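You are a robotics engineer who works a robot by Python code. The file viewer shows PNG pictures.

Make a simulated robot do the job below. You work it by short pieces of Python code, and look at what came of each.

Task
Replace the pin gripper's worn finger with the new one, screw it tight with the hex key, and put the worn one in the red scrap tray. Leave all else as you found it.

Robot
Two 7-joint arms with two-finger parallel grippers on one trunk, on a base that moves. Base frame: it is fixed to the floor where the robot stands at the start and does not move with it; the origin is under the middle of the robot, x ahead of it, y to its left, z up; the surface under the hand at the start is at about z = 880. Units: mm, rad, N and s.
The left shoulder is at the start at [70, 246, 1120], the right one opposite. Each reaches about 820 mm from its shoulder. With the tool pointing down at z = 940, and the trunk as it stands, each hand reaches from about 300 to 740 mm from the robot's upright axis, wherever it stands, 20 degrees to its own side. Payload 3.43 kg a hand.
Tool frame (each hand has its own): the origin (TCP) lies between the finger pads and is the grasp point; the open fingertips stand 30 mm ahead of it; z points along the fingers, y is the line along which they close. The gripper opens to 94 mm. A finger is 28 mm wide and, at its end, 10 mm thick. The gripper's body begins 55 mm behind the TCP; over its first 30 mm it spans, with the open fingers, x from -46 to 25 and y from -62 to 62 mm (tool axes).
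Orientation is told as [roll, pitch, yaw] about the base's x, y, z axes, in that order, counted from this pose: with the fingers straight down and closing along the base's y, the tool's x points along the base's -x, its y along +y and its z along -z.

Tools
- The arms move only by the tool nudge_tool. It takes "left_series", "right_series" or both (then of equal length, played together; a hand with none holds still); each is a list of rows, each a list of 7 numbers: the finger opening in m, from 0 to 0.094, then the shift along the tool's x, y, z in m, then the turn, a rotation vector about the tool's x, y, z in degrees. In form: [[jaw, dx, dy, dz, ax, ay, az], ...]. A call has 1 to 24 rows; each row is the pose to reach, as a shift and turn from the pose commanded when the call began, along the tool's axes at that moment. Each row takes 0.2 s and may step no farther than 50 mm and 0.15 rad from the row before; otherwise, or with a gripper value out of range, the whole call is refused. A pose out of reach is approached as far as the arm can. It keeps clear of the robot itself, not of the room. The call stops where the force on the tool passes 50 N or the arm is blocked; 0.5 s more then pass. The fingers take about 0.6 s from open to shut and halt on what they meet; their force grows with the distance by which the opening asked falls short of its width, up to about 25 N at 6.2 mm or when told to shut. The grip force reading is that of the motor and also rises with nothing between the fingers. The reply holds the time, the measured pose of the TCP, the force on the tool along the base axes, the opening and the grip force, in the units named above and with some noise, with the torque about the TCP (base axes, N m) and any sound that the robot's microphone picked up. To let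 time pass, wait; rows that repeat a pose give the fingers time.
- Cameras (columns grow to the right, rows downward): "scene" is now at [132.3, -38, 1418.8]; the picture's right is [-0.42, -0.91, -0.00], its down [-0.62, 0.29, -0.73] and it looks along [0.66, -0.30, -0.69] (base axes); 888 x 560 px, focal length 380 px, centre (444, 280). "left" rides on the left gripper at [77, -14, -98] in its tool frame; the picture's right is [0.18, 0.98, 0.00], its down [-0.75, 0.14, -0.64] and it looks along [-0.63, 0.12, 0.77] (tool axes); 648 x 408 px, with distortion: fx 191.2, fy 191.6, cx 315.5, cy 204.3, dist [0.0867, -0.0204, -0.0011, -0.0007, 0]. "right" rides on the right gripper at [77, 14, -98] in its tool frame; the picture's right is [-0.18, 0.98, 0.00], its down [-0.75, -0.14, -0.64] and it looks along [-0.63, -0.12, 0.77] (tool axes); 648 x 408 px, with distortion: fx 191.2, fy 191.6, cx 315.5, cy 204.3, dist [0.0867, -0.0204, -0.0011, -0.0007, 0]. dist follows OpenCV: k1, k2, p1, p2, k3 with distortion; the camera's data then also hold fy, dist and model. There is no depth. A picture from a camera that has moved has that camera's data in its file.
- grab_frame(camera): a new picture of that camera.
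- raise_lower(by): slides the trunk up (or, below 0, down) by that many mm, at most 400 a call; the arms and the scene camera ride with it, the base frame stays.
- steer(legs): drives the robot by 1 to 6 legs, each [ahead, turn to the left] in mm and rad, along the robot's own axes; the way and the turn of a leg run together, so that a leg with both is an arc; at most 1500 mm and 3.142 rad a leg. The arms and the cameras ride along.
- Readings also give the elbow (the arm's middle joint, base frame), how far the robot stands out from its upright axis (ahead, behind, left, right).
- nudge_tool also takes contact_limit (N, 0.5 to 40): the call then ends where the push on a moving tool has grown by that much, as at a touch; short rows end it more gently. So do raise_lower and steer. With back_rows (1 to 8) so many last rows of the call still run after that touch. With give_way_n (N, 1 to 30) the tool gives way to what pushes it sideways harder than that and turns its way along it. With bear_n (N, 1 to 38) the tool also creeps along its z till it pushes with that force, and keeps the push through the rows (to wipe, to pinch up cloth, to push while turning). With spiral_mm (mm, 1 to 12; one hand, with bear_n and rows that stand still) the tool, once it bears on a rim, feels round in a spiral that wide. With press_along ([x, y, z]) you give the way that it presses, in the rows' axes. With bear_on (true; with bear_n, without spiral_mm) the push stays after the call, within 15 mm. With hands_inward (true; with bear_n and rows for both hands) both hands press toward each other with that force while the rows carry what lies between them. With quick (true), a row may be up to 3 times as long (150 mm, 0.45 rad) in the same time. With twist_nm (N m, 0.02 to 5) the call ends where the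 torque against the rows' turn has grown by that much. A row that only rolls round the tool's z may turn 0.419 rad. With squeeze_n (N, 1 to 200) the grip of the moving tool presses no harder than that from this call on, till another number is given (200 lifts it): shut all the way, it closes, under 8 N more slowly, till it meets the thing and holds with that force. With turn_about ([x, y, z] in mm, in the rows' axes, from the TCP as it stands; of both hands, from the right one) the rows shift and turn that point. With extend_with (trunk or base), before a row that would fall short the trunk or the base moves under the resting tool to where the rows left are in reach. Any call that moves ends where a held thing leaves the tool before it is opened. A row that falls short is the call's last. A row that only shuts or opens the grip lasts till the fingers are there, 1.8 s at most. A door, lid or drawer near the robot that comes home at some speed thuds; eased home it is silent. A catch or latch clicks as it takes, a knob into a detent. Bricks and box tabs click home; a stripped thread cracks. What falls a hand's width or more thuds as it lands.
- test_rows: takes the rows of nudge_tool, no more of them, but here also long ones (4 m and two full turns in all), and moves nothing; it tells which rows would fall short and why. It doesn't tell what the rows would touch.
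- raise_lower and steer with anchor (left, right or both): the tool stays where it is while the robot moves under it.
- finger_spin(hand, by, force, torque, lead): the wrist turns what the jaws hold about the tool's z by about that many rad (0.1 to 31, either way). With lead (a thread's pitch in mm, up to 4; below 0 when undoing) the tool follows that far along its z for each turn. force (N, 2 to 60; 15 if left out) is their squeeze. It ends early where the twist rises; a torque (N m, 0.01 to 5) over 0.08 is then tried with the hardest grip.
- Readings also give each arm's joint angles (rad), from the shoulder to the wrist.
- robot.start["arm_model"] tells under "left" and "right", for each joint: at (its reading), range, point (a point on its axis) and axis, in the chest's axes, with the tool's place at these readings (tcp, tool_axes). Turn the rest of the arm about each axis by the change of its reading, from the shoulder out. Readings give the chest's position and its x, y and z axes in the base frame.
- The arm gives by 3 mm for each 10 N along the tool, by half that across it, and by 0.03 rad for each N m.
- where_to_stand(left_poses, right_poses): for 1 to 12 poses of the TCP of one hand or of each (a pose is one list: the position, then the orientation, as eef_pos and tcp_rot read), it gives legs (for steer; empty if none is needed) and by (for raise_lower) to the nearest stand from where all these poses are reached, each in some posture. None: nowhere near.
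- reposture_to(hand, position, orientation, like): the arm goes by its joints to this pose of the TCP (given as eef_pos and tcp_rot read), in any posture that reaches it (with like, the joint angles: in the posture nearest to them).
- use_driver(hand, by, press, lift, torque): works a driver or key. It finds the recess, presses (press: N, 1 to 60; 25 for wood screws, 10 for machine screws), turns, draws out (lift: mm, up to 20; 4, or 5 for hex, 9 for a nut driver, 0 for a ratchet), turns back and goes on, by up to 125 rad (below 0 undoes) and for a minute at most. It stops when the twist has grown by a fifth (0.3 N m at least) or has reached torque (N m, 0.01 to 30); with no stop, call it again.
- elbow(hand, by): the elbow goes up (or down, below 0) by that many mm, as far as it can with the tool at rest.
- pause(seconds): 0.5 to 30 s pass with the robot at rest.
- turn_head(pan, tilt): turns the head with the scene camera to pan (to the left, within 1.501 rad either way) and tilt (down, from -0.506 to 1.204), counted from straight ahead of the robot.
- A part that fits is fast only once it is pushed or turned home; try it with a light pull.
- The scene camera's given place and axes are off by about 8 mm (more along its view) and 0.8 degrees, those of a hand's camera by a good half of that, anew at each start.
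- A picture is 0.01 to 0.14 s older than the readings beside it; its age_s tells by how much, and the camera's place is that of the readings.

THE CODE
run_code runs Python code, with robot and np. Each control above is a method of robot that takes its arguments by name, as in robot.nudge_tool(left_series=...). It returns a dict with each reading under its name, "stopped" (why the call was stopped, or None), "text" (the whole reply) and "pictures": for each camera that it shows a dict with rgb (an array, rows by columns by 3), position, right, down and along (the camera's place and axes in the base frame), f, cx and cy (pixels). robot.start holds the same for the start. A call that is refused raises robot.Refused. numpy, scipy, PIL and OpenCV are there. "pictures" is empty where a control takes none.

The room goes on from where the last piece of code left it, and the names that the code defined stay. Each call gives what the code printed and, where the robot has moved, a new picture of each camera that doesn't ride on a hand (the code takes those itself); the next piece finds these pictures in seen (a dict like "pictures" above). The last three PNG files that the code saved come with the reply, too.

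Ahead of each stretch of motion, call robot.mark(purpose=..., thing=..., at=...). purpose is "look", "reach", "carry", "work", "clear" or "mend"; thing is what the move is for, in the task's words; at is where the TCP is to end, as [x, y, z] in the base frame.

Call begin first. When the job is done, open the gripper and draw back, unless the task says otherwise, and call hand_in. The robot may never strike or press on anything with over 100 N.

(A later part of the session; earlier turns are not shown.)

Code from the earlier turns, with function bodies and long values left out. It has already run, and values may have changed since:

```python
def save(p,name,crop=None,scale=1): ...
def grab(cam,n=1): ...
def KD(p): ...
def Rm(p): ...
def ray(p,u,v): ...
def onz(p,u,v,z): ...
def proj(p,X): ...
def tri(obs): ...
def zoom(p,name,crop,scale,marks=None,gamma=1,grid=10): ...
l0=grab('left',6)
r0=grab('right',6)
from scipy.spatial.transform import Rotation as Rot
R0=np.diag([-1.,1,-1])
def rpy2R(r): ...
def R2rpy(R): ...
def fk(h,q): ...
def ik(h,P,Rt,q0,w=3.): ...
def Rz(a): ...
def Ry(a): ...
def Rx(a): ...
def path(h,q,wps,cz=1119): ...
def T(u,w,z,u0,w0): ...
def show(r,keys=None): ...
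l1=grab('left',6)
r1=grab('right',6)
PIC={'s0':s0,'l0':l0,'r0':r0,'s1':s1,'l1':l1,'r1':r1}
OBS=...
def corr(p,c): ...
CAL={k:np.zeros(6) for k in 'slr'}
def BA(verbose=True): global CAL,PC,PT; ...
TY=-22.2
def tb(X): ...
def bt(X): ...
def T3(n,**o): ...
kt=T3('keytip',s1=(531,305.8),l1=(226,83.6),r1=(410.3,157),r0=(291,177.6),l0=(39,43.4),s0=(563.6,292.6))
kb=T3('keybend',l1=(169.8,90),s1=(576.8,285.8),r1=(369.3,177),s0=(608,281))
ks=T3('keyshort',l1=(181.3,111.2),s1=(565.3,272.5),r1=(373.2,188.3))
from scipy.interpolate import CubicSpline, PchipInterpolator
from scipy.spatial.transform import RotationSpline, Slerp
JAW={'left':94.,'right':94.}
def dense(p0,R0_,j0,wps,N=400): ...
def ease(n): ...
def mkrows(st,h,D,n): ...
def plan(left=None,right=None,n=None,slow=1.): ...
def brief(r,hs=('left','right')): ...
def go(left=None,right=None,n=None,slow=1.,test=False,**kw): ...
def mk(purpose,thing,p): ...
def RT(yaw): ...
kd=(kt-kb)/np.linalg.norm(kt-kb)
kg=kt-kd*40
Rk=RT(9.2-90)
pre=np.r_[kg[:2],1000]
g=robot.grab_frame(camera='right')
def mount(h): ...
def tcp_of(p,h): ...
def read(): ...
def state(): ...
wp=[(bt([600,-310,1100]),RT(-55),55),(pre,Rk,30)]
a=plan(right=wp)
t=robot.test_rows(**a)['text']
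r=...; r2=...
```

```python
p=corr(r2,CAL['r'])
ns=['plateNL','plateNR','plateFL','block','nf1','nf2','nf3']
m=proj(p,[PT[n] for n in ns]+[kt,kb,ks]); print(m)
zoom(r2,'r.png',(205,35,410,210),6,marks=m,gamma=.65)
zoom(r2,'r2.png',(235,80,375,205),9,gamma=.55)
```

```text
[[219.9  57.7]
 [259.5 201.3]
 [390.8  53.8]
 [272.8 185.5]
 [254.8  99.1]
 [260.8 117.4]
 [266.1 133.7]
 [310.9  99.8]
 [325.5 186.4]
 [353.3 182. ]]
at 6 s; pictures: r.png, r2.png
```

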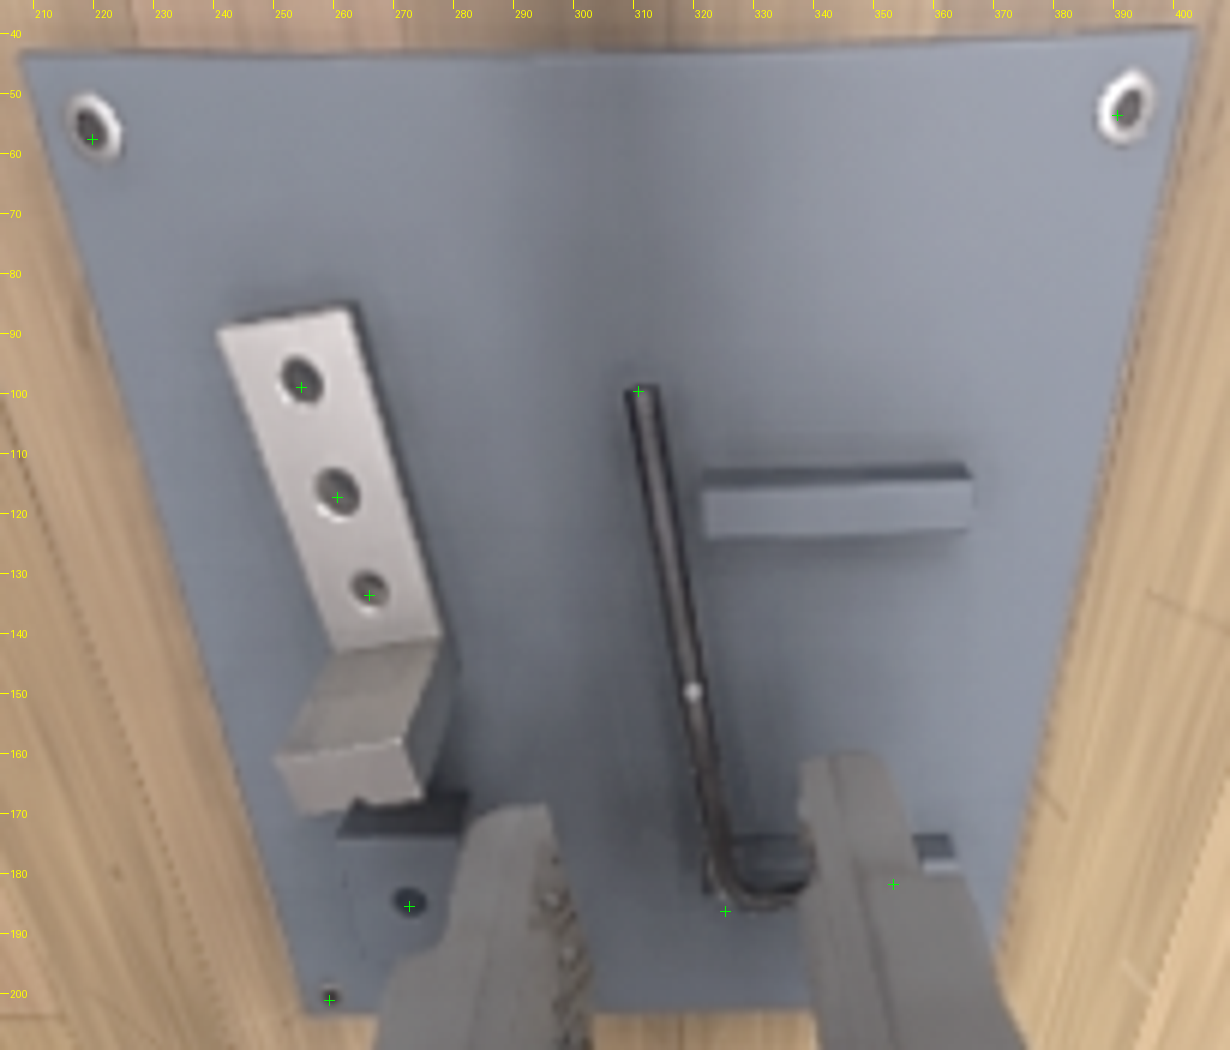

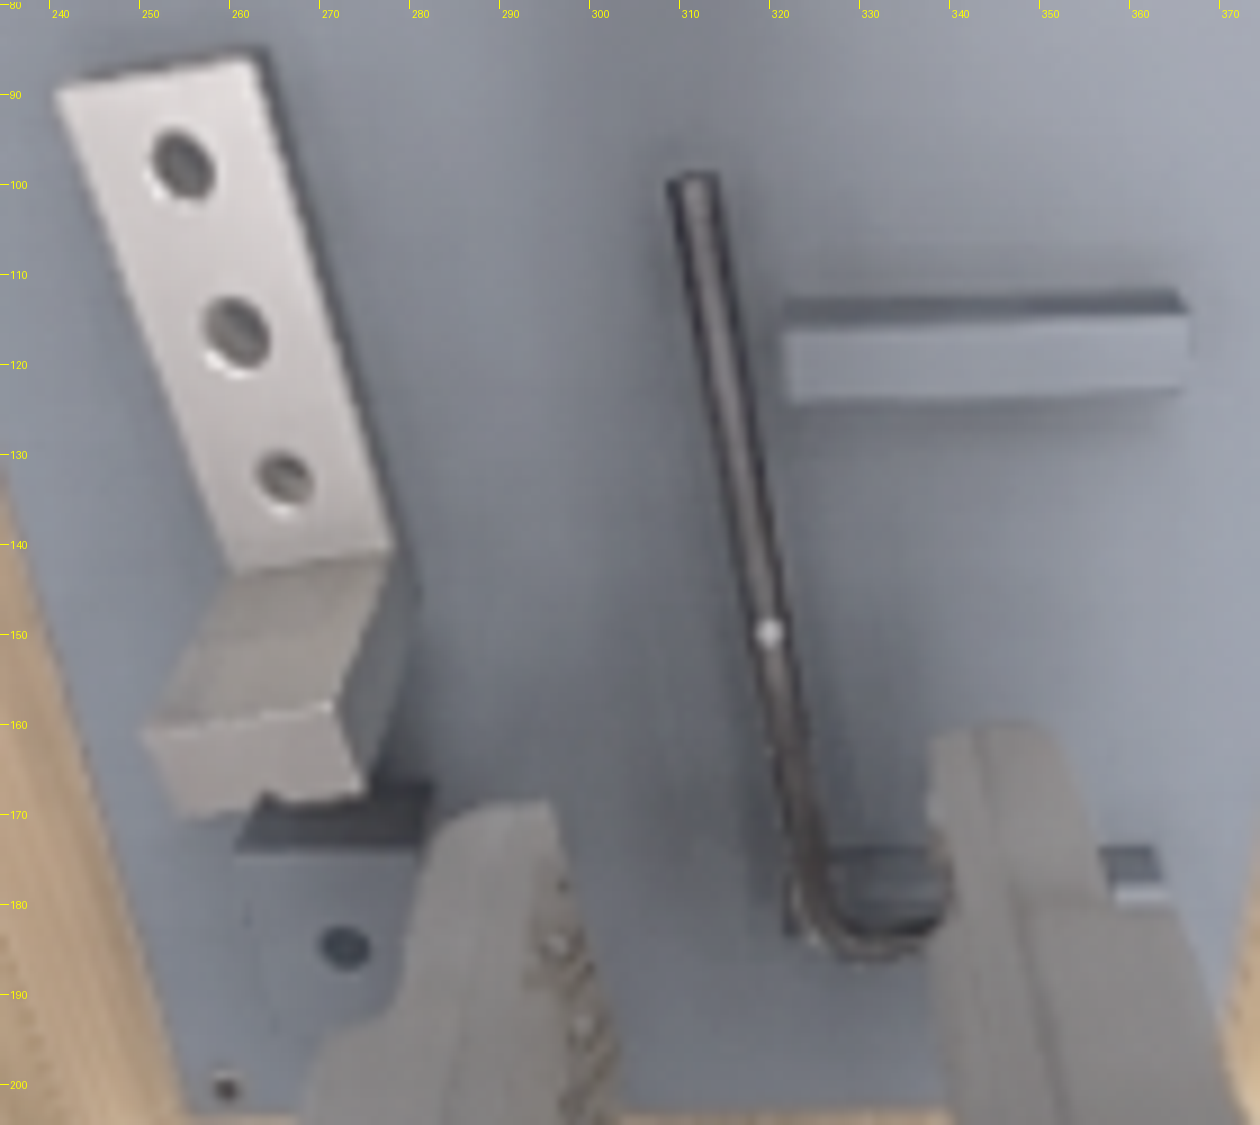

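```python
PIC['r2']=r2
for n,uv in dict(nf1=(254.6,98.1),nf2=(260.6,116.8),nf3=(266,132.9),block=(272.7,184.8),plateNL=(219.6,56),plateFL=(392.5,52.4),plateNR=(259.6,200.5)).items(): OBS[n]['r2']=uv
BA()
for n in PT: print(n,tb(PT[n]))
kt=T3('keytip',s1=(531,305.8),l1=(226,83.6),r1=(410.3,157),r0=(291,177.6),l0=(39,43.4),s0=(563.6,292.6),r2=(311.5,99.2))
kb=T3('keybend',l1=(169.8,90),s1=(576.8,285.8),r1=(369.3,177),s0=(608,281),r2=(325.8,185.6))
ks=T3('keyshort',l1=(181.3,111.2),s1=(565.3,272.5),r1=(373.2,188.3))
kdot=T3('dot',r2=(320,149.7),l1=(196.6,87.3))
T3('restL near corner',r2=(321.6,116.3),l1=(218.3,90.5),s1=(536.3,297.3))
T3('restL near corner2',r2=(322.3,124.4),l1=(213,90.3),s1=(540.6,296))
def ovl(p,h,pts):
    P,R=tcp_of(p,h); return proj(corr(p,CAL[h[0]]),[P+R@np.array(x,float) for x in pts])
def intool(p,h,u,v,ax,val):
    P,R=tcp_of(p,h); o,d=ray(corr(p,CAL[h[0]]),u,v); o=R.T@(o-P); d=R.T@d
    return o+d*(val-o[ax])/d[ax]
print(intool(r2,'right',337.8,161.5,0,14),intool(r2,'right',295.3,168.8,0,14))
print(intool(r1,'right',383,154,0,14),intool(r1,'right',255.5,176,0,14))
zoom(r1,'r.png',(200,140,450,280),5,marks=ovl(r1,'right',[(x,y,z) for x in(14,-14) for y in (47,-47) for z in (30,0)]),gamma=.6)
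zoom(r2,'r2.png',(240,150,400,270),8,marks=ovl(r2,'right',[(x,y,z) for x in(14,-14) for y in (15,-15) for z in (30,0)]),gamma=.6)
```

```text
s [ -3.5   3.4 -11.1   7.7  -1.9   0. ] +- [2.1 2.5 2.5 3.4 3.  2.6]
l [ 4.2 -0.  -2.7  0.3  4.2 10. ] +- [1.5 1.8 2.3 2.9 2.7 2.5]
r [-2.6 -3.6 -3.   0.4 -1.1 -1.6] +- [0.9 1.8 2.1 2.8 2.6 2.3]
plateNL [ 456.8 -413.1  888.2] +- [0.7 0.7 2.7]
plateNR [ 398.1 -555.7  888.7] +- [0.6 0.6 2.8]
plateFL [ 589.7 -467.1  889.8] +- [0.9 0.9 2.9]
plateFR [ 531.6 -610.6  888.8] +- [0.9 1.  3. ]
block [ 437.4 -531.5  905.5] +- [0.6 0.6 2.7]
nf1 [ 468.6 -448.3  897.1] +- [0.7 0.7 2.7]
nf2 [ 464.7 -463.3  897.4] +- [0.7 0.7 2.7]
nf3 [ 460.9 -478.3  897.4] +- [0.7 0.7 2.7]
screwW [ 570.1 -324.1 1000.5] +- [0.9 1.  2.7]
screwG [ 599.1 -252.8 1000.8] +- [1.1 1.1 2.8]
w1 [ 564.5 -338.7  996.1] +- [0.9 1.  2.7]
w3 [ 576.4 -309.8  996.2] +- [1.  1.  2.7]
greenNR [ 514.4 -338.   892.4] +- [0.8 0.9 2.8]
greenNL [ 568.8 -204.3  892.7] +- [1.1 1.2 2.8]
greenFR [ 601.6 -373.5  893.2] +- [1.1 1.  3. ]
greenFL [ 654.2 -239.4  894.9] +- [2.2 1.6 3.8]
s0 rms 0.10 {}
l0 rms 0.16 {}
r0 rms 0.09 {}
s1 rms 0.11 {}
l1 rms 0.12 {}
r1 rms 0.09 {}
r2 rms 0.11 {}
plateNL [ 579.  -209.9  888.2]
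plateNR [ 578.6 -364.1  888.7]
plateFL [ 722.5 -209.7  889.8]
plateFR [ 722.9 -364.4  888.8]
block [ 605.8 -326.8  905.5]
nf1 [ 603.2 -238.   897.1]
nf2 [ 605.3 -253.4  897.4]
nf3 [ 607.4 -268.7  897.4]
screwW [ 650.3  -84.7 1000.5]
screwG [ 650.2   -7.7 1000.8]
w1 [ 650.6 -100.3  996.1]
w3 [650.7 -69.  996.2]
greenNR [ 604.  -118.6  892.4]
greenNL [603.9  25.8 892.7]
greenFR [ 698.2 -118.5  893.2]
greenFL [696.1  25.5 894.9]
keytip [ 515.3 -470.   890. ] tb [ 654.7 -240.4  890. ] [0.1 0.5 0.8 1.2 0.4 0.3 0.4]
keybend [ 494.8 -559.1  903.4] tb [ 669.4 -330.7  903.4] [0.8 0.9 0.2 1.2 0.3]
keyshort [ 527.8 -566.5  903.4] tb [ 702.7 -325.1  903.4] [1.  0.3 0.8]
dot [ 505.2 -515.6  899.6] tb [ 662.5 -286.5  899.6] [0.2 0.2]
restL near corner [ 519.5 -485.2  898.2] tb [ 664.3 -253.   898.2] [0.5 0.4 0.2]
restL near corner2 [ 516.9 -492.7  899.1] tb [ 664.8 -260.9  899.1] [0.3 0.3 0. ]
[14.  16.3 29.2] [ 14.  -15.6  28.9]
[14.  47.9 28.6] [ 14.  -46.5  27.6]
at 6 s; pictures: r.png, r2.png
```

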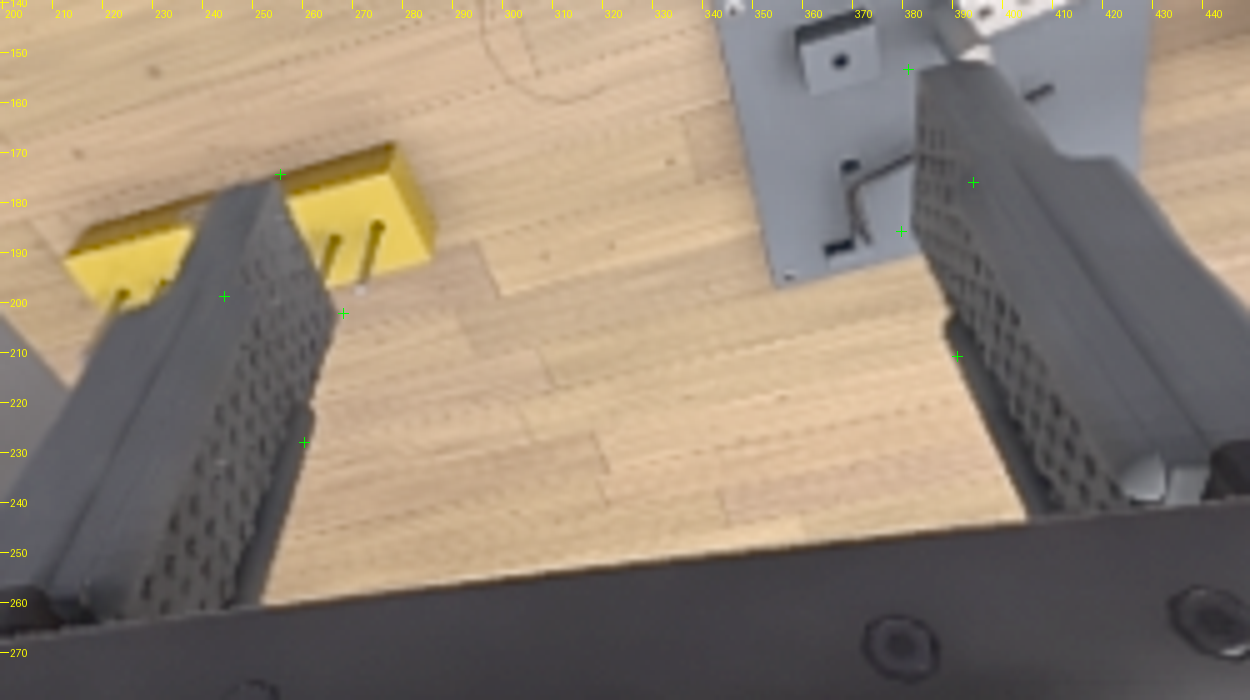

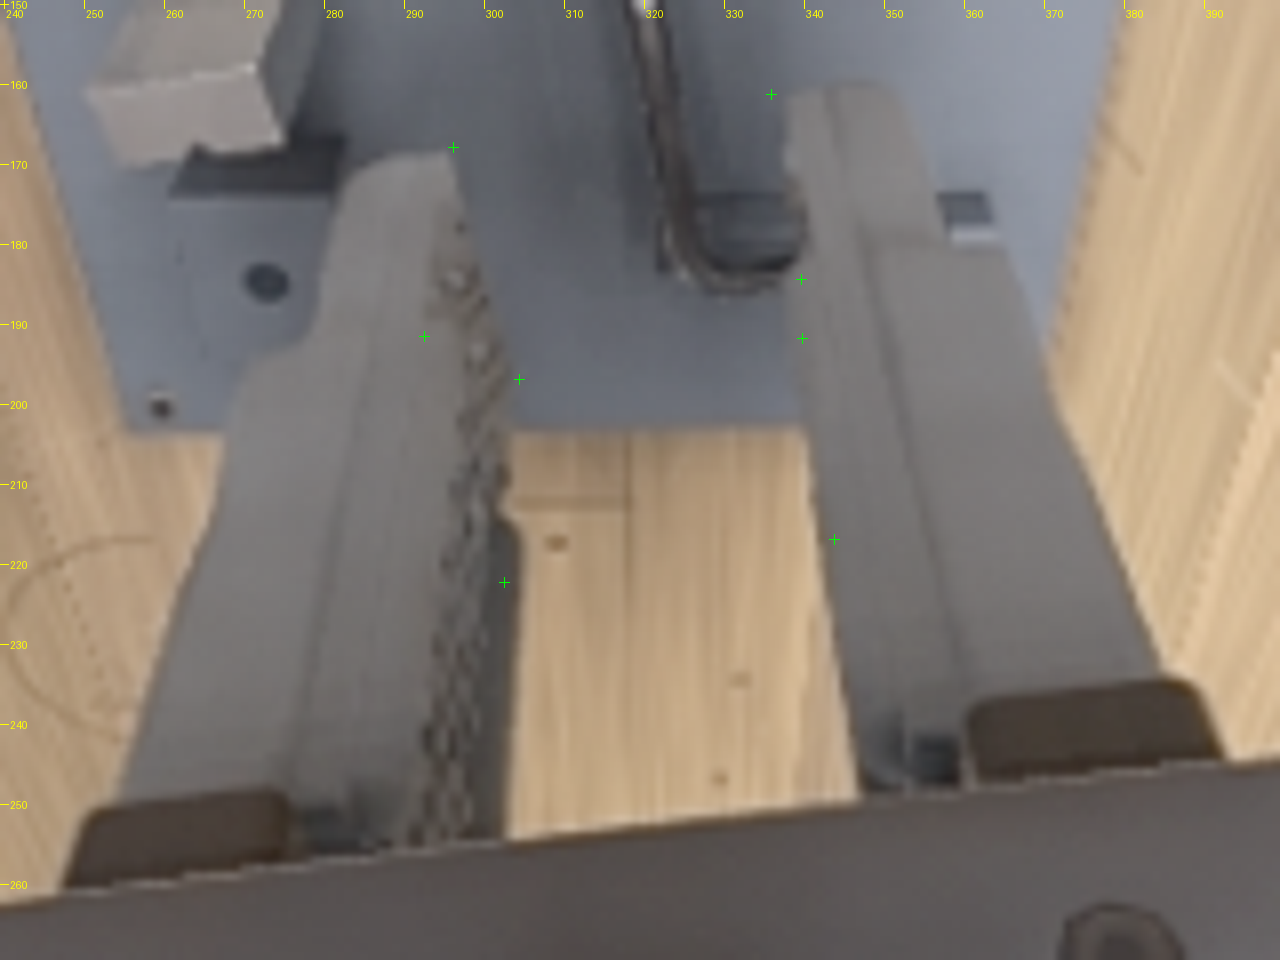

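```python
kd=(kt-kb)/np.linalg.norm(kt-kb); kg=kt-kd*43.5; print(tb(kg))
kyaw=np.degrees(np.arctan2(-tb(kd)[0],tb(kd)[1])); print(kyaw)
Rk=RT(kyaw-90)
mk('reach','hex key',np.r_[kg[:2],918])
r=go(right=[(np.r_[kg[:2],927],Rk,18)],n=4); st=state()
r3=grab('right',3)
r=go(right=[(np.r_[kg[:2],913],Rk,18)],n=7,contact_limit=3); st=state()
r4=grab('right',3); save(r4,'r.png',None,2)
```

```text
[ 661.6 -282.9  896.3]
9.284687271770403
t 7.8 stopped: None
  right tb [ 660.8 -280.8  938.7] rot [ -0.5  -0.5 -80.5] F [1.2, -4.0, 24.8] M [0.0, 0.57, -0.04] w 17.5 g 0.0 q [2.18, 0.74, 0.79, 1.69, -0.74, -1.45, 2.41]
  > right joints allow a turn about the tool's z of: [1.745, -5.76]
left tb [659.47, -89.53, 1192.2] rot [-0.06, -0.08, -6.79]
right tb [662.38, -280.72, 939.16] rot [-0.48, -0.4, -80.62]
t 8.8 stopped: stopped in row 3 (right hand): the force on the tool changed by as much as was asked; the commanded pose now lies on the row's line, as far along as the tool got
  right tb [ 663.1 -279.7  938.8] rot [ -0.5  -0.3 -80.5] F [0.7, 0.5, 3.2] M [0.05, 0.08, 0.03] w 17.9 g 0.6 q [2.19, 0.74, 0.78, 1.7, -0.73, -1.45, 2.4]
  > right joints allow a turn about the tool's z of: [1.745, -5.76]
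  > stopped in row 3 (right hand): the force on the tool changed by as much as was asked; the commanded pose now lies on the row's line, as far along as the tool got
left tb [662.28, -88.45, 1192.17] rot [0.0, -0.05, -6.77]
right tb [662.28, -280.9, 939.45] rot [-0.15, -0.08, -80.58]
at 9 s; pictures: scene, r.png
```

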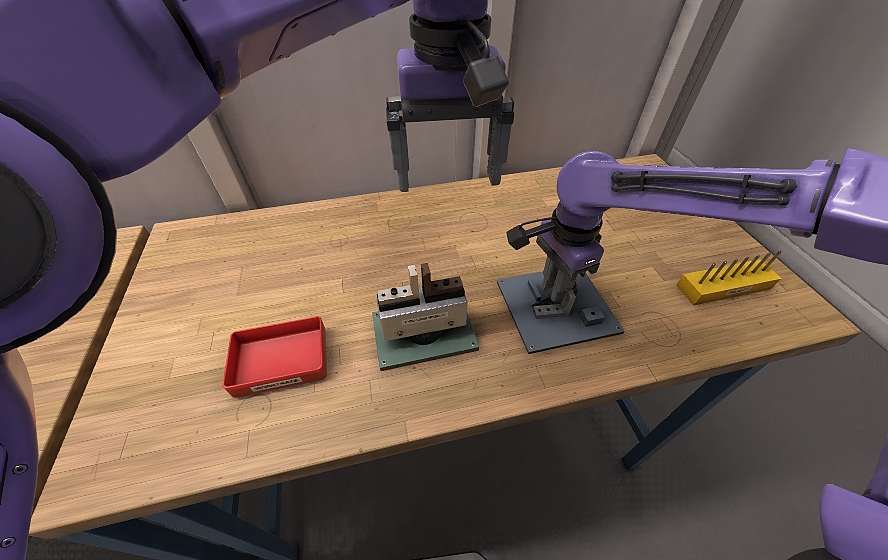

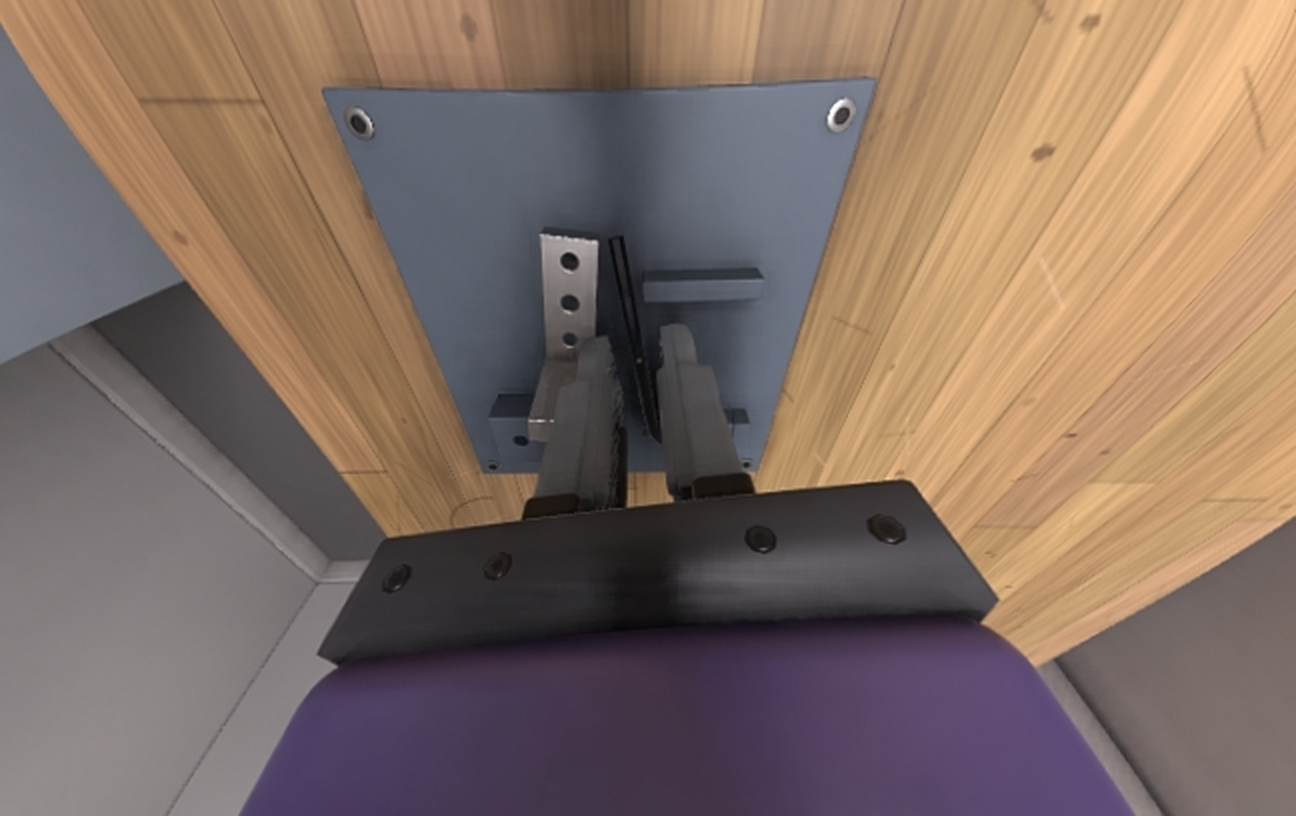

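```python
s4=grab('scene',4); l4=grab('left',4)
zoom(r4,'r.png',(235,105,395,245),8,gamma=.55)
zoom(s4,'s.png',(500,245,630,355),9,gamma=.6)
zoom(l4,'l.png',(125,10,255,135),9,gamma=.6)
print(np.abs(r3['rgb'][110:190,265:305].astype(int)-r4['rgb'][110:190,265:305]).mean())
print(r['text'])
```

```text
11.477291666666666
time_s: 8.8
left_eef_pos: [578.5, -333.5, 1191.6]
left_tcp_rot: [0.0, -0.002, -0.505]
left_force: [-0.4, -0.2, 0.0]
left_torque: [-0.03, 0.01, -0.02]
left_grip_width: 93.9
left_grip_force: 0.0
left_joint angles: [2.485, -0.202, 0.827, 0.894, 0.319, -2.016, 1.431]
left_elbow: [472.8, -20.6, 1332.4]
right_eef_pos: [508.3, -509.5, 938.8]
right_tcp_rot: [-0.008, -0.005, -1.793]
right_force: [0.7, 0.5, 3.2]
right_torque: [0.05, 0.08, 0.03]
right_grip_width: 17.9
right_grip_force: 0.6
right_joint angles: [2.189, 0.74, 0.785, 1.698, -0.731, -1.447, 2.405]
right_elbow: [195.0, -546.7, 1236.8]
right joints allow a turn about the tool's z of: [1.745, -5.76]
trunk travel left (down, up): [-700.0, 140.0]
robot x, y, heading: [167.2, -44.3, -0.501]
stands out: [586.0, 272.0, 311.0, 506.0]
chest position: [165.5, -43.2, 1119.6]
chest axes: [[0.8749, -0.4843, 0.0], [0.4843, 0.8749, 0.0], [0.0, 0.0, 1.0]]
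head pan, tilt: [-0.119, 0.85]
stopped in row 3 (right hand): the force on the tool changed by as much as was asked; the commanded pose now lies on the row's line, as far along as the tool got
at 9 s; pictures: r.png, s.png, l.png
```

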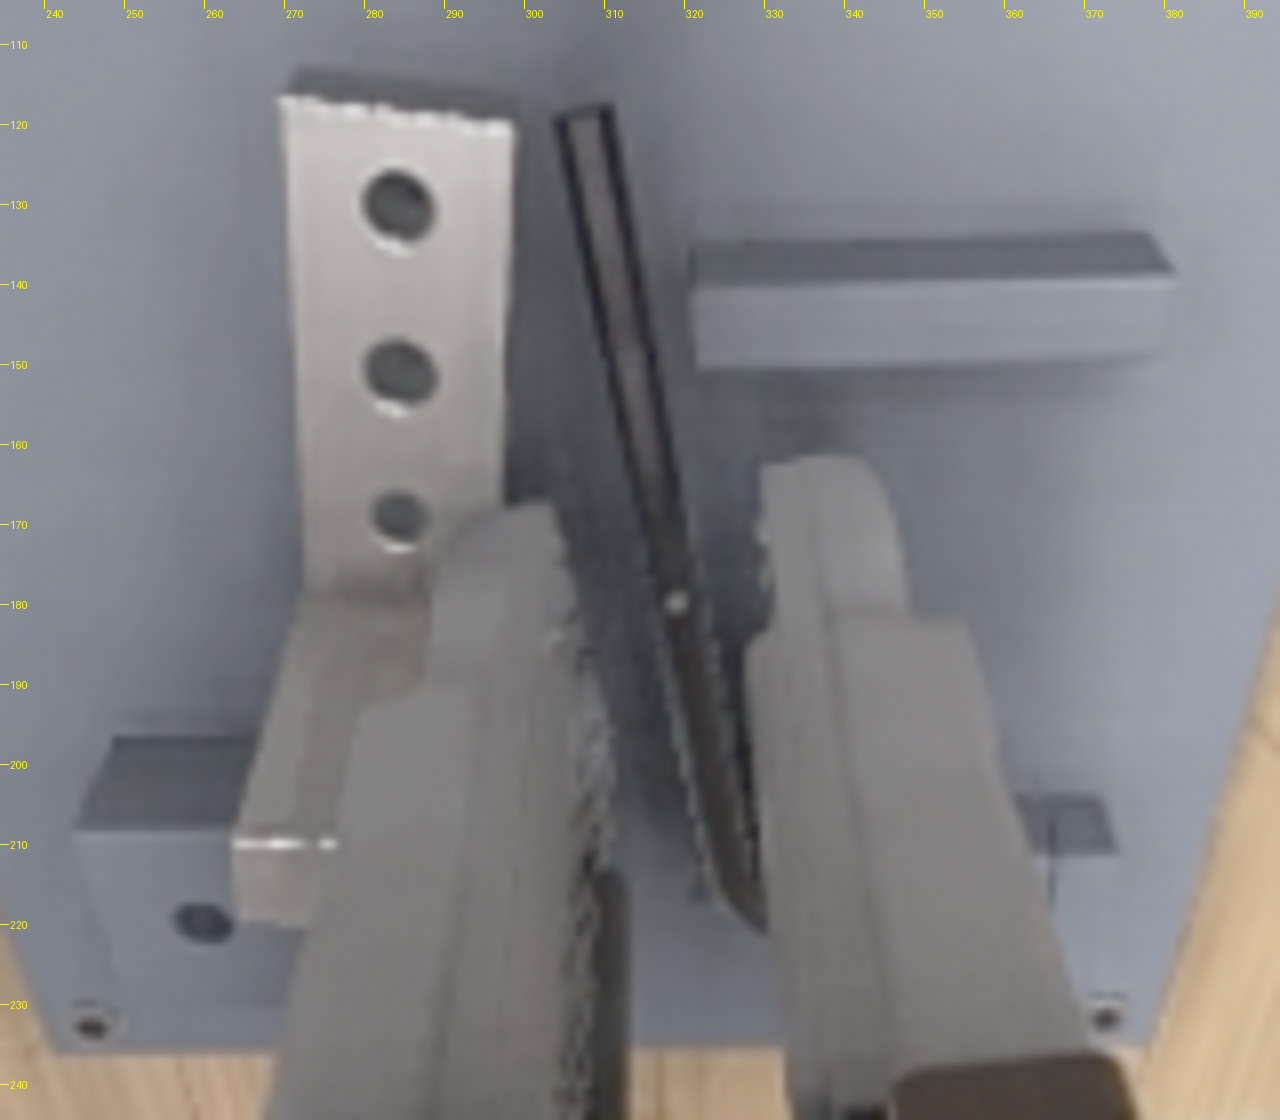

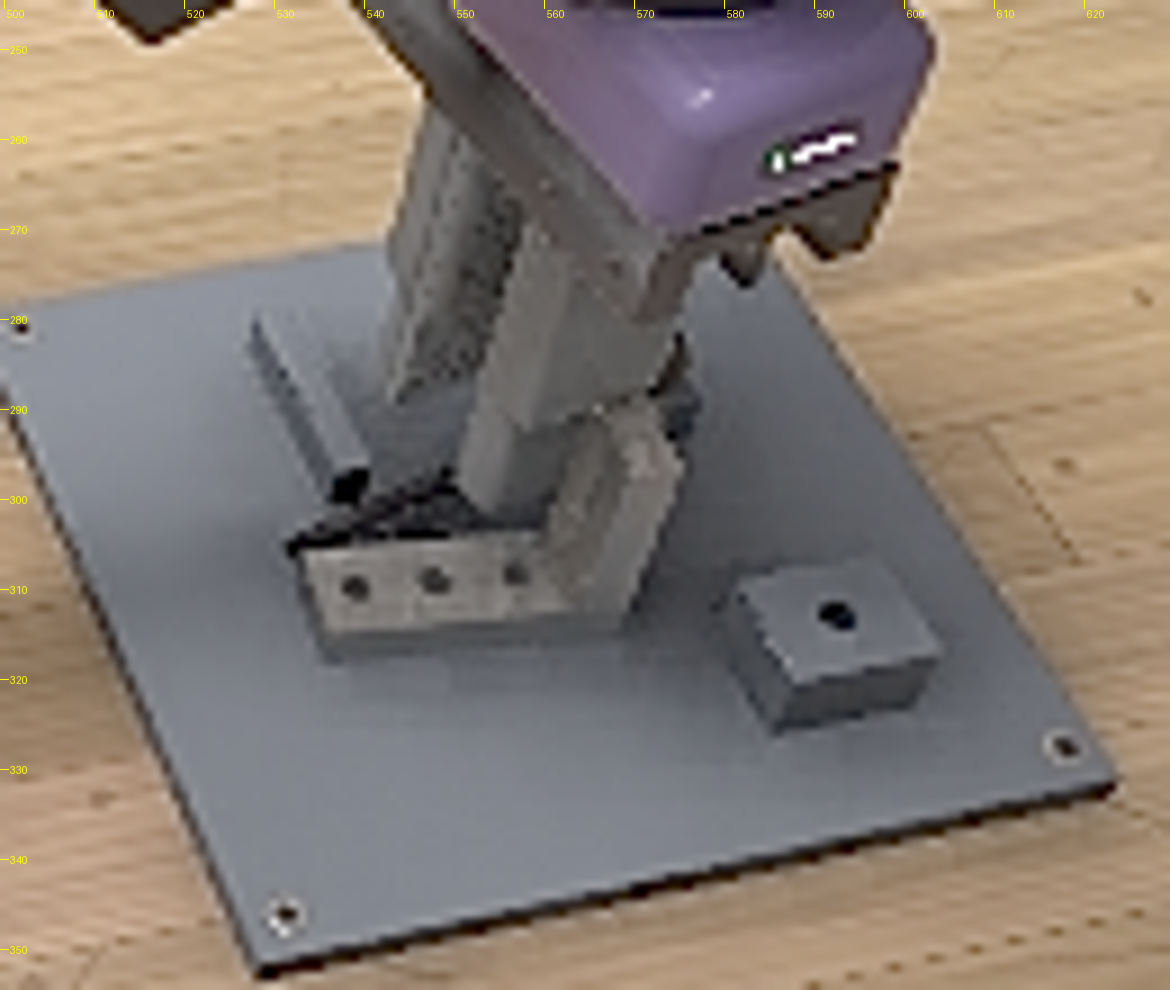

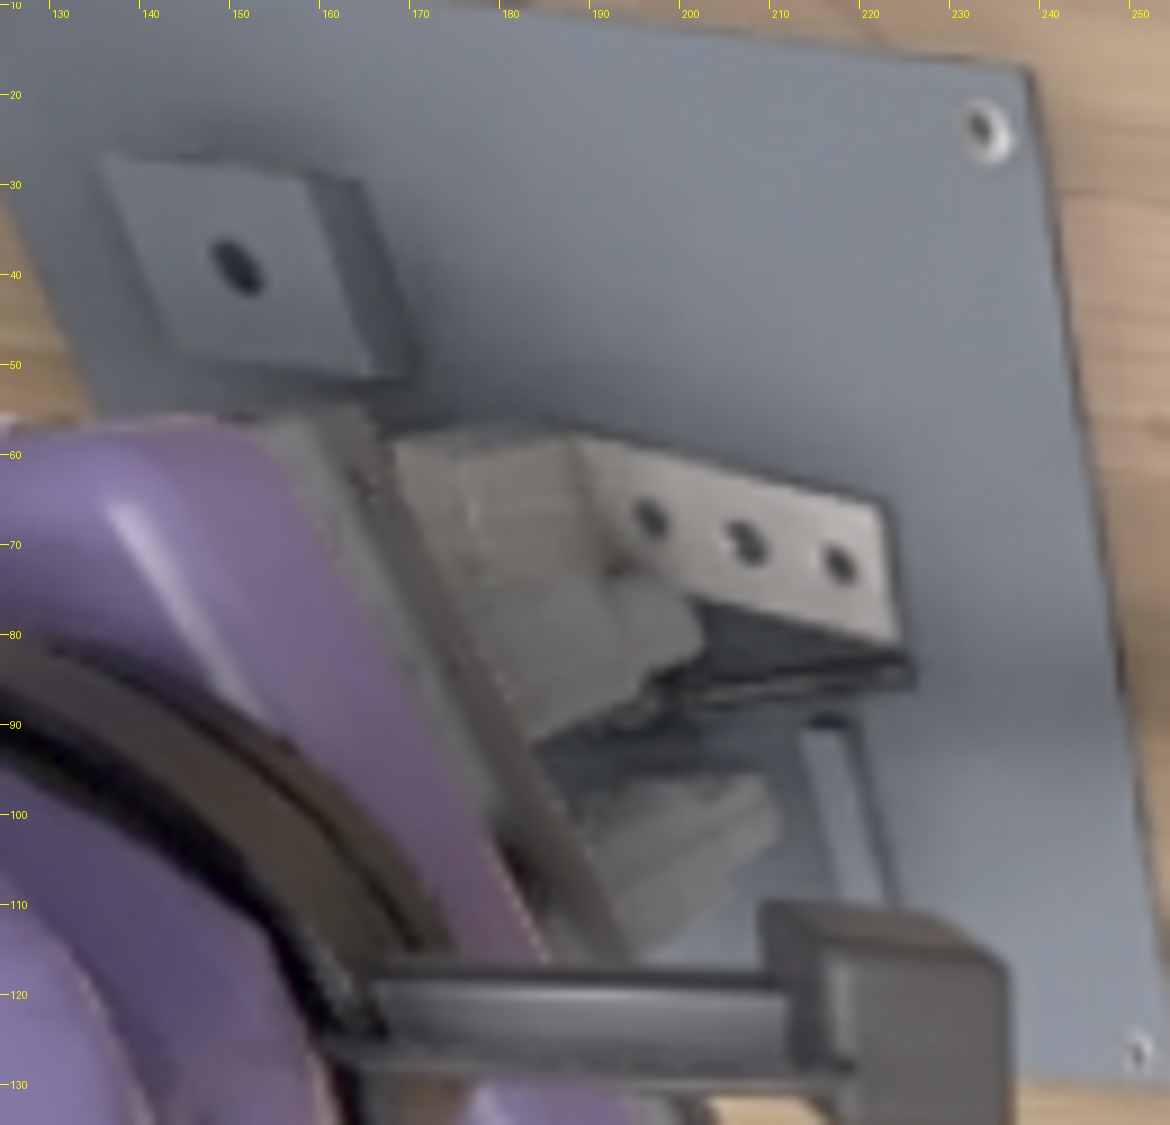

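```python
PIC.update(r4=r4,s4=s4,l4=l4)
zoom(r4,'r.png',(165,45,195,78),14,gamma=.8); zoom(r4,'r2.png',(405,42,435,75),14,gamma=.8)
def blob(p,uv,rad,dark=True):
    g=p['rgb'].astype(float).mean(2); u,v=uv
    for it in range(4):
        yy,xx=np.mgrid[int(v-rad-2):int(v+rad+3),int(u-rad-2):int(u+rad+3)]
        d=np.hypot(xx-u,yy-v); a=g[yy,xx]*(1 if dark else -1)
        bg=np.median(a[(d>rad-.5)&(d<=rad+.7)]); lo=a[d<rad].min()
        w=np.clip((bg-a)/(bg-lo+1e-6)-.25,0,.5)*(d<=rad)
        u,v=(w*xx).sum()/w.sum(),(w*yy).sum()/w.sum()
    return (round(u,2),round(v,2))
OBS['plateNL']['r4']=blob(r4,(179,61),5); OBS['plateFL']['r4']=blob(r4,(420.5,57),5)
OBS['plateNR']['r4']=(245.9,232.8); OBS['plateFR']['r4']=(372.7,231.7); OBS['block']['r4']=(259.9,219.8)
OBS['plateNL'].update(s4=(531.4,346),l4=(233.4,23.8)); OBS['plateNR']['s4']=(617.9,327.4); OBS['plateFL'].update(s4=(501.8,280.8),l4=(251,126.5)); OBS['block'].update(s4=(592.5,312.8),l4=(150.9,39.2))
OBS['m1']=dict(r4=(284.3,130.8),s4=(539,309.7),l4=(217.8,72.3))
OBS['m2']=dict(r4=(284.5,151.5),s4=(547.8,309),l4=(207.4,69.8))
OBS['m3']=dict(r4=(284.5,169.5),s4=(557,308.3),l4=(196.8,67.2))
OBS['kdot']=dict(r2=(320,149.7),l1=(196.6,87.3),r4=(319,179.7))
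BA(False); print(CAL)
for n in ('m1','m2','m3','kdot','block','plateNL','screwW'): print(n,tb(PT[n]))
kt=T3('keytip',s1=(531,305.8),l1=(226,83.6),r1=(410.3,157),r0=(291,177.6),l0=(39,43.4),s0=(563.6,292.6),r2=(311.5,99.2),r4=(307.6,118.2))
kb=T3('keybend',l1=(169.8,90),s1=(576.8,285.8),r1=(369.3,177),s0=(608,281),r2=(325.8,185.6))
T3('foot end near',r4=(269.5,116.7),s4=(536,314.5),l4=(222.5,65.5))
T3('foot end far',r4=(298.7,120),s4=(532.7,305.6),l4=(224.5,81.3))
T3('top near inner',r4=(263.7,210),l4=(176.5,59.6),s4=(568.5,296.5))
T3('top near outer',r4=(263.7,219.7),l4=(168.3,59),s4=(575.5,296))
T3('rest corner',r4=(321.8,150.4),r2=(322.3,124.4),l1=(213,90.3))
T3('restR left-near top',r4=(321.5,212),r2=(322,179),l1=(175.5,85.5))
for uv in ((337.8,161.5),(350,161),(357,180),(364,181),(384,233)): print(uv,intool(r2,'right',*uv,0,14))
for uv in ((295.3,168.8),(283,172),(278.5,192),(270,195),(255,248)): print(uv,intool(r2,'right',*uv,0,14))
```

```text
{'s': array([ -2.1,   3.3, -10.3,   9. ,  -3.3,   1.3]), 'l': array([ 2.8, -0.4, -3.4, -1.3,  4. , 10.3]), 'r': array([-2.7, -3.6, -3.1, -0.9, -0.4, -1.2])}
m1 [ 638.1 -246.2  899. ]
m2 [ 636.2 -261.6  898.7]
m3 [ 634.1 -277.3  898.4]
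kdot [ 662.4 -286.5  900. ]
block [ 605.8 -326.5  906.6]
plateNL [ 579.1 -209.9  889.5]
screwW [ 650.   -85.2 1001.8]
keytip [ 515.2 -469.9  891.3] tb [ 654.5 -240.4  891.3] [0.1 0.5 0.8 1.2 0.4 0.3 0.4 0.1]
keybend [ 494.8 -558.8  904.5] tb [ 669.3 -330.4  904.5] [0.8 0.9 0.2 1.2 0.3]
foot end near [ 493.  -456.7  899.4] tb [ 629.  -236.5  899.4] [0.6 0.6 1.1]
foot end far [ 510.7 -466.5  899. ] tb [ 649.1 -238.9  899. ] [0.4 0.2 0.6]
top near inner [ 470.5 -497.8  940.2] tb [ 623.7 -283.2  940.2] [1.1 1.4 0.4]
top near outer [ 465.4 -507.5  939.8] tb [ 622.7 -294.1  939.8] [0.3 0.6 0.8]
rest corner [ 516.8 -492.8  899.4] tb [ 664.7 -261.   899.4] [0.1 0.2 0.3]
restR left-near top [ 493.5 -548.3  901.6] tb [ 664.  -321.2  901.6] [0.7 1.2 1.9]
(337.8, 161.5) [14.  16.2 28.9]
(350, 161) [14.  24.7 26.6]
(357, 180) [14.  25.7  1.7]
(364, 181) [14.  29.5 -0.5]
(384, 233) [ 14.   30.2 -41.8]
(295.3, 168.8) [ 14.  -15.6  28.6]
(283, 172) [ 14.  -24.9  26.8]
(278.5, 192) [ 14.  -24.6   1.7]
(270, 195) [ 14.  -29.9  -0.2]
(255, 248) [ 14.  -29.3 -41.6]
at 9 s; pictures: r.png, r2.png
```

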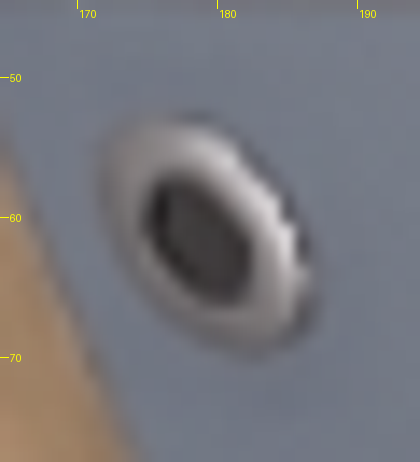

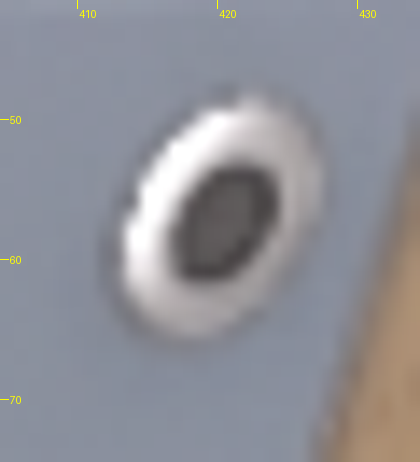

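```python
kd=(kt-kb)/np.linalg.norm(kt-kb); kg=kt-kd*54
kh=np.r_[kd[:2],0]; kh/=np.linalg.norm(kh); kn=np.cross(kh,[0,0,1.]); print(tb(kn),tb(kg))
zt=np.array([0,0,-1.])*np.cos(np.radians(10))-kn*np.sin(np.radians(10))
Rk=np.array([kh,np.cross(zt,kh),zt]).T
def ktcp(ztip,off=0.3): return np.r_[kg[:2],ztip]+kn*off-30*zt
st=read()
mk('mend','hex key',ktcp(910))
r=go(right=[(st['right']['p']+[0,0,3]+kn*0.5,st['right']['R'],13),(ktcp(910),Rk,12)],n=4); st=state(); print(tb(ktcp(910)))
r5=grab('right',3); s5=grab('scene',3)
zoom(r5,'r.png',(235,105,395,245),8,gamma=.55,marks=proj(corr(r5,CAL['r']),[PT['m1'],PT['m2'],PT['m3'],kt,PT['kdot']]))
print(st['right']['R'].T@(kg-st['right']['p']))
```

```text
[1.  0.2 0. ] [ 663.2 -293.1  899. ]
t 10.6 stopped: None
  right tb [ 668.3 -290.7  937.9] rot [ -9.8  -0.1 -80.8] F [0.0, 0.0, 0.7] M [0.02, 0.0, -0.02] w 11.9 g 0.1 q [2.14, 0.64, 0.76, 1.53, -0.53, -1.62, 2.37]
  > right joints allow a turn about the tool's z of: [1.571, -6.109]
left tb [661.62, -90.68, 1191.33] rot [-0.05, -0.03, -6.74]
right tb [667.0, -292.37, 937.17] rot [-9.77, -0.09, -80.95]
[ 668.6 -292.2  939.5]
[-0.1  2.6 38.3]
at 11 s; pictures: scene, r.png
```

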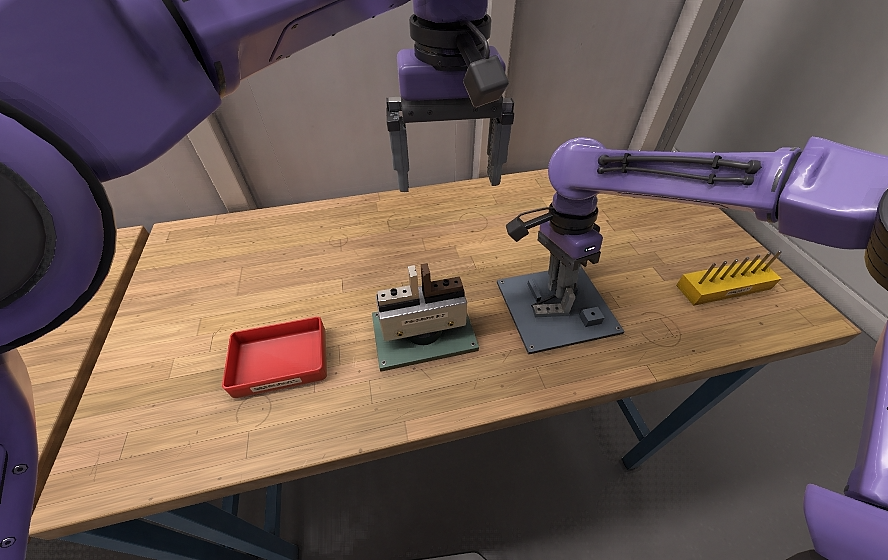

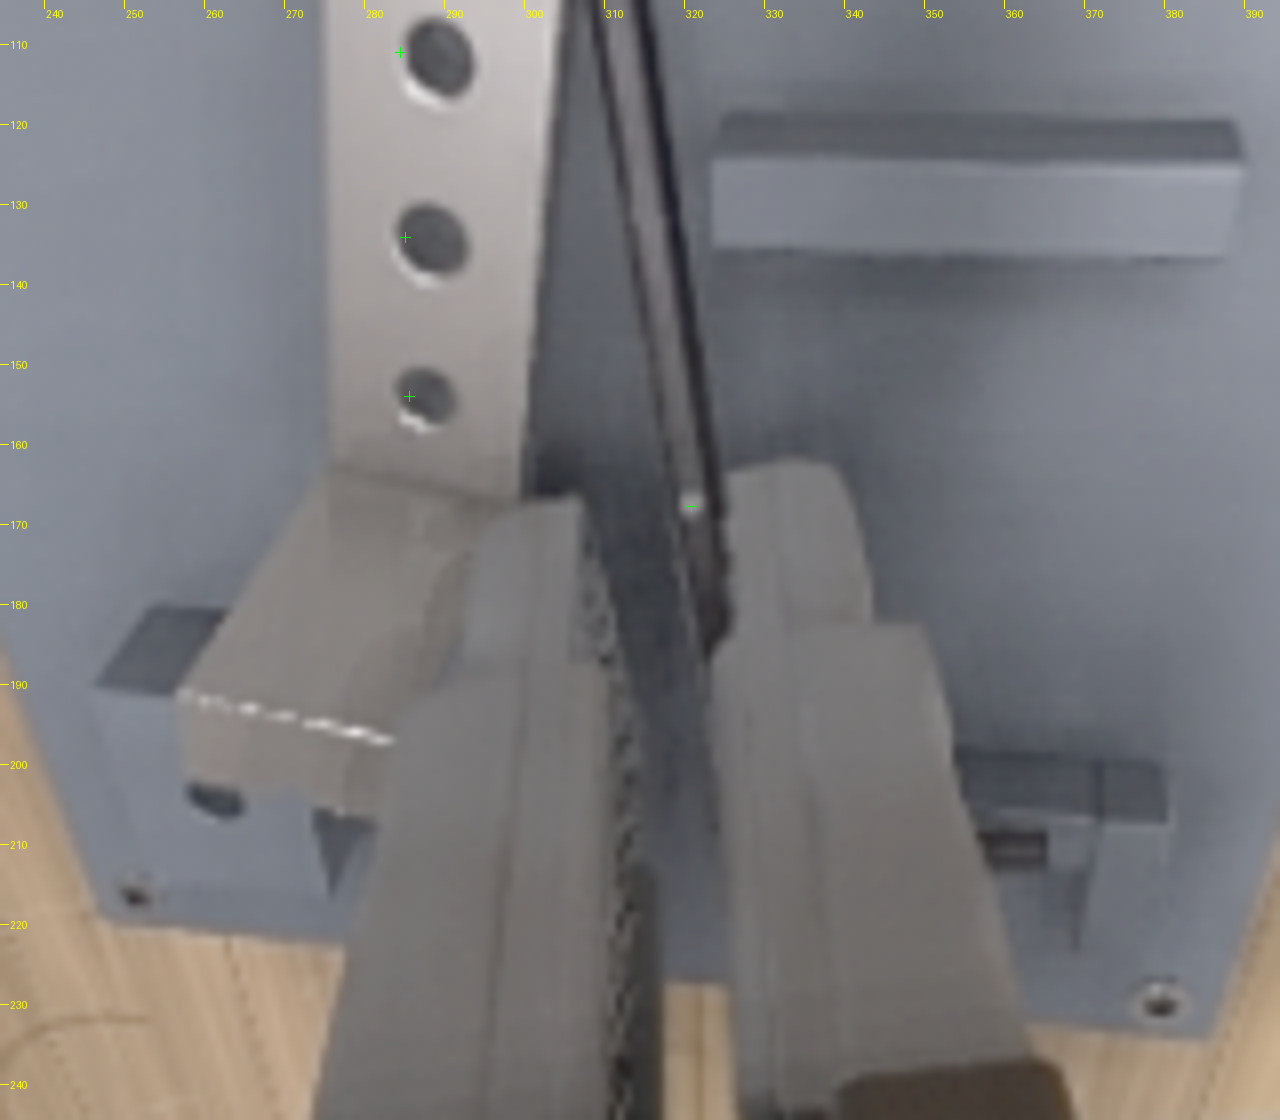

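```python
p=corr(r5,CAL['r'])
for uv in ((289,112.2),(288.2,135),(287.5,154.4),(299.3,166.8)): print(tb(onz(p,*uv,898.8)))
mk('reach','hex key',ktcp(892.5,1.4))
r=go(right=[(ktcp(905,1.4),Rk,12),(ktcp(892.5,1.4),Rk,12)],n=5,contact_limit=4); st=state(); print(tb(ktcp(892.5,1.4)))
r6=grab('right',3)
zoom(r6,'r.png',(235,105,395,245),8,gamma=.55,marks=proj(corr(r6,CAL['r']),[kt,PT['kdot']]))
print(st['right']['R'].T@(kg-st['right']['p']))
```

```text
[ 641.  -246.8  898.8]
[ 638.4 -262.   898.8]
[ 635.8 -277.3  898.8]
[ 644.3 -287.6  898.8]
t 12.2 stopped: None
  right tb [ 671.2 -290.4  923. ] rot [-10.3   0.2 -80.8] F [0.0, 0.5, 0.3] M [0.01, 0.02, -0.01] w 11.9 g 0.0 q [2.1, 0.63, 0.78, 1.5, -0.55, -1.61, 2.36]
  > right joints allow a turn about the tool's z of: [1.571, -6.109]
left tb [661.57, -90.81, 1191.24] rot [-0.05, -0.04, -6.73]
right tb [670.0, -292.12, 923.63] rot [-10.2, 0.12, -80.96]
[ 669.7 -292.1  922. ]
[ 0.  -2.4 25.4]
at 12 s; pictures: scene, r.png
```

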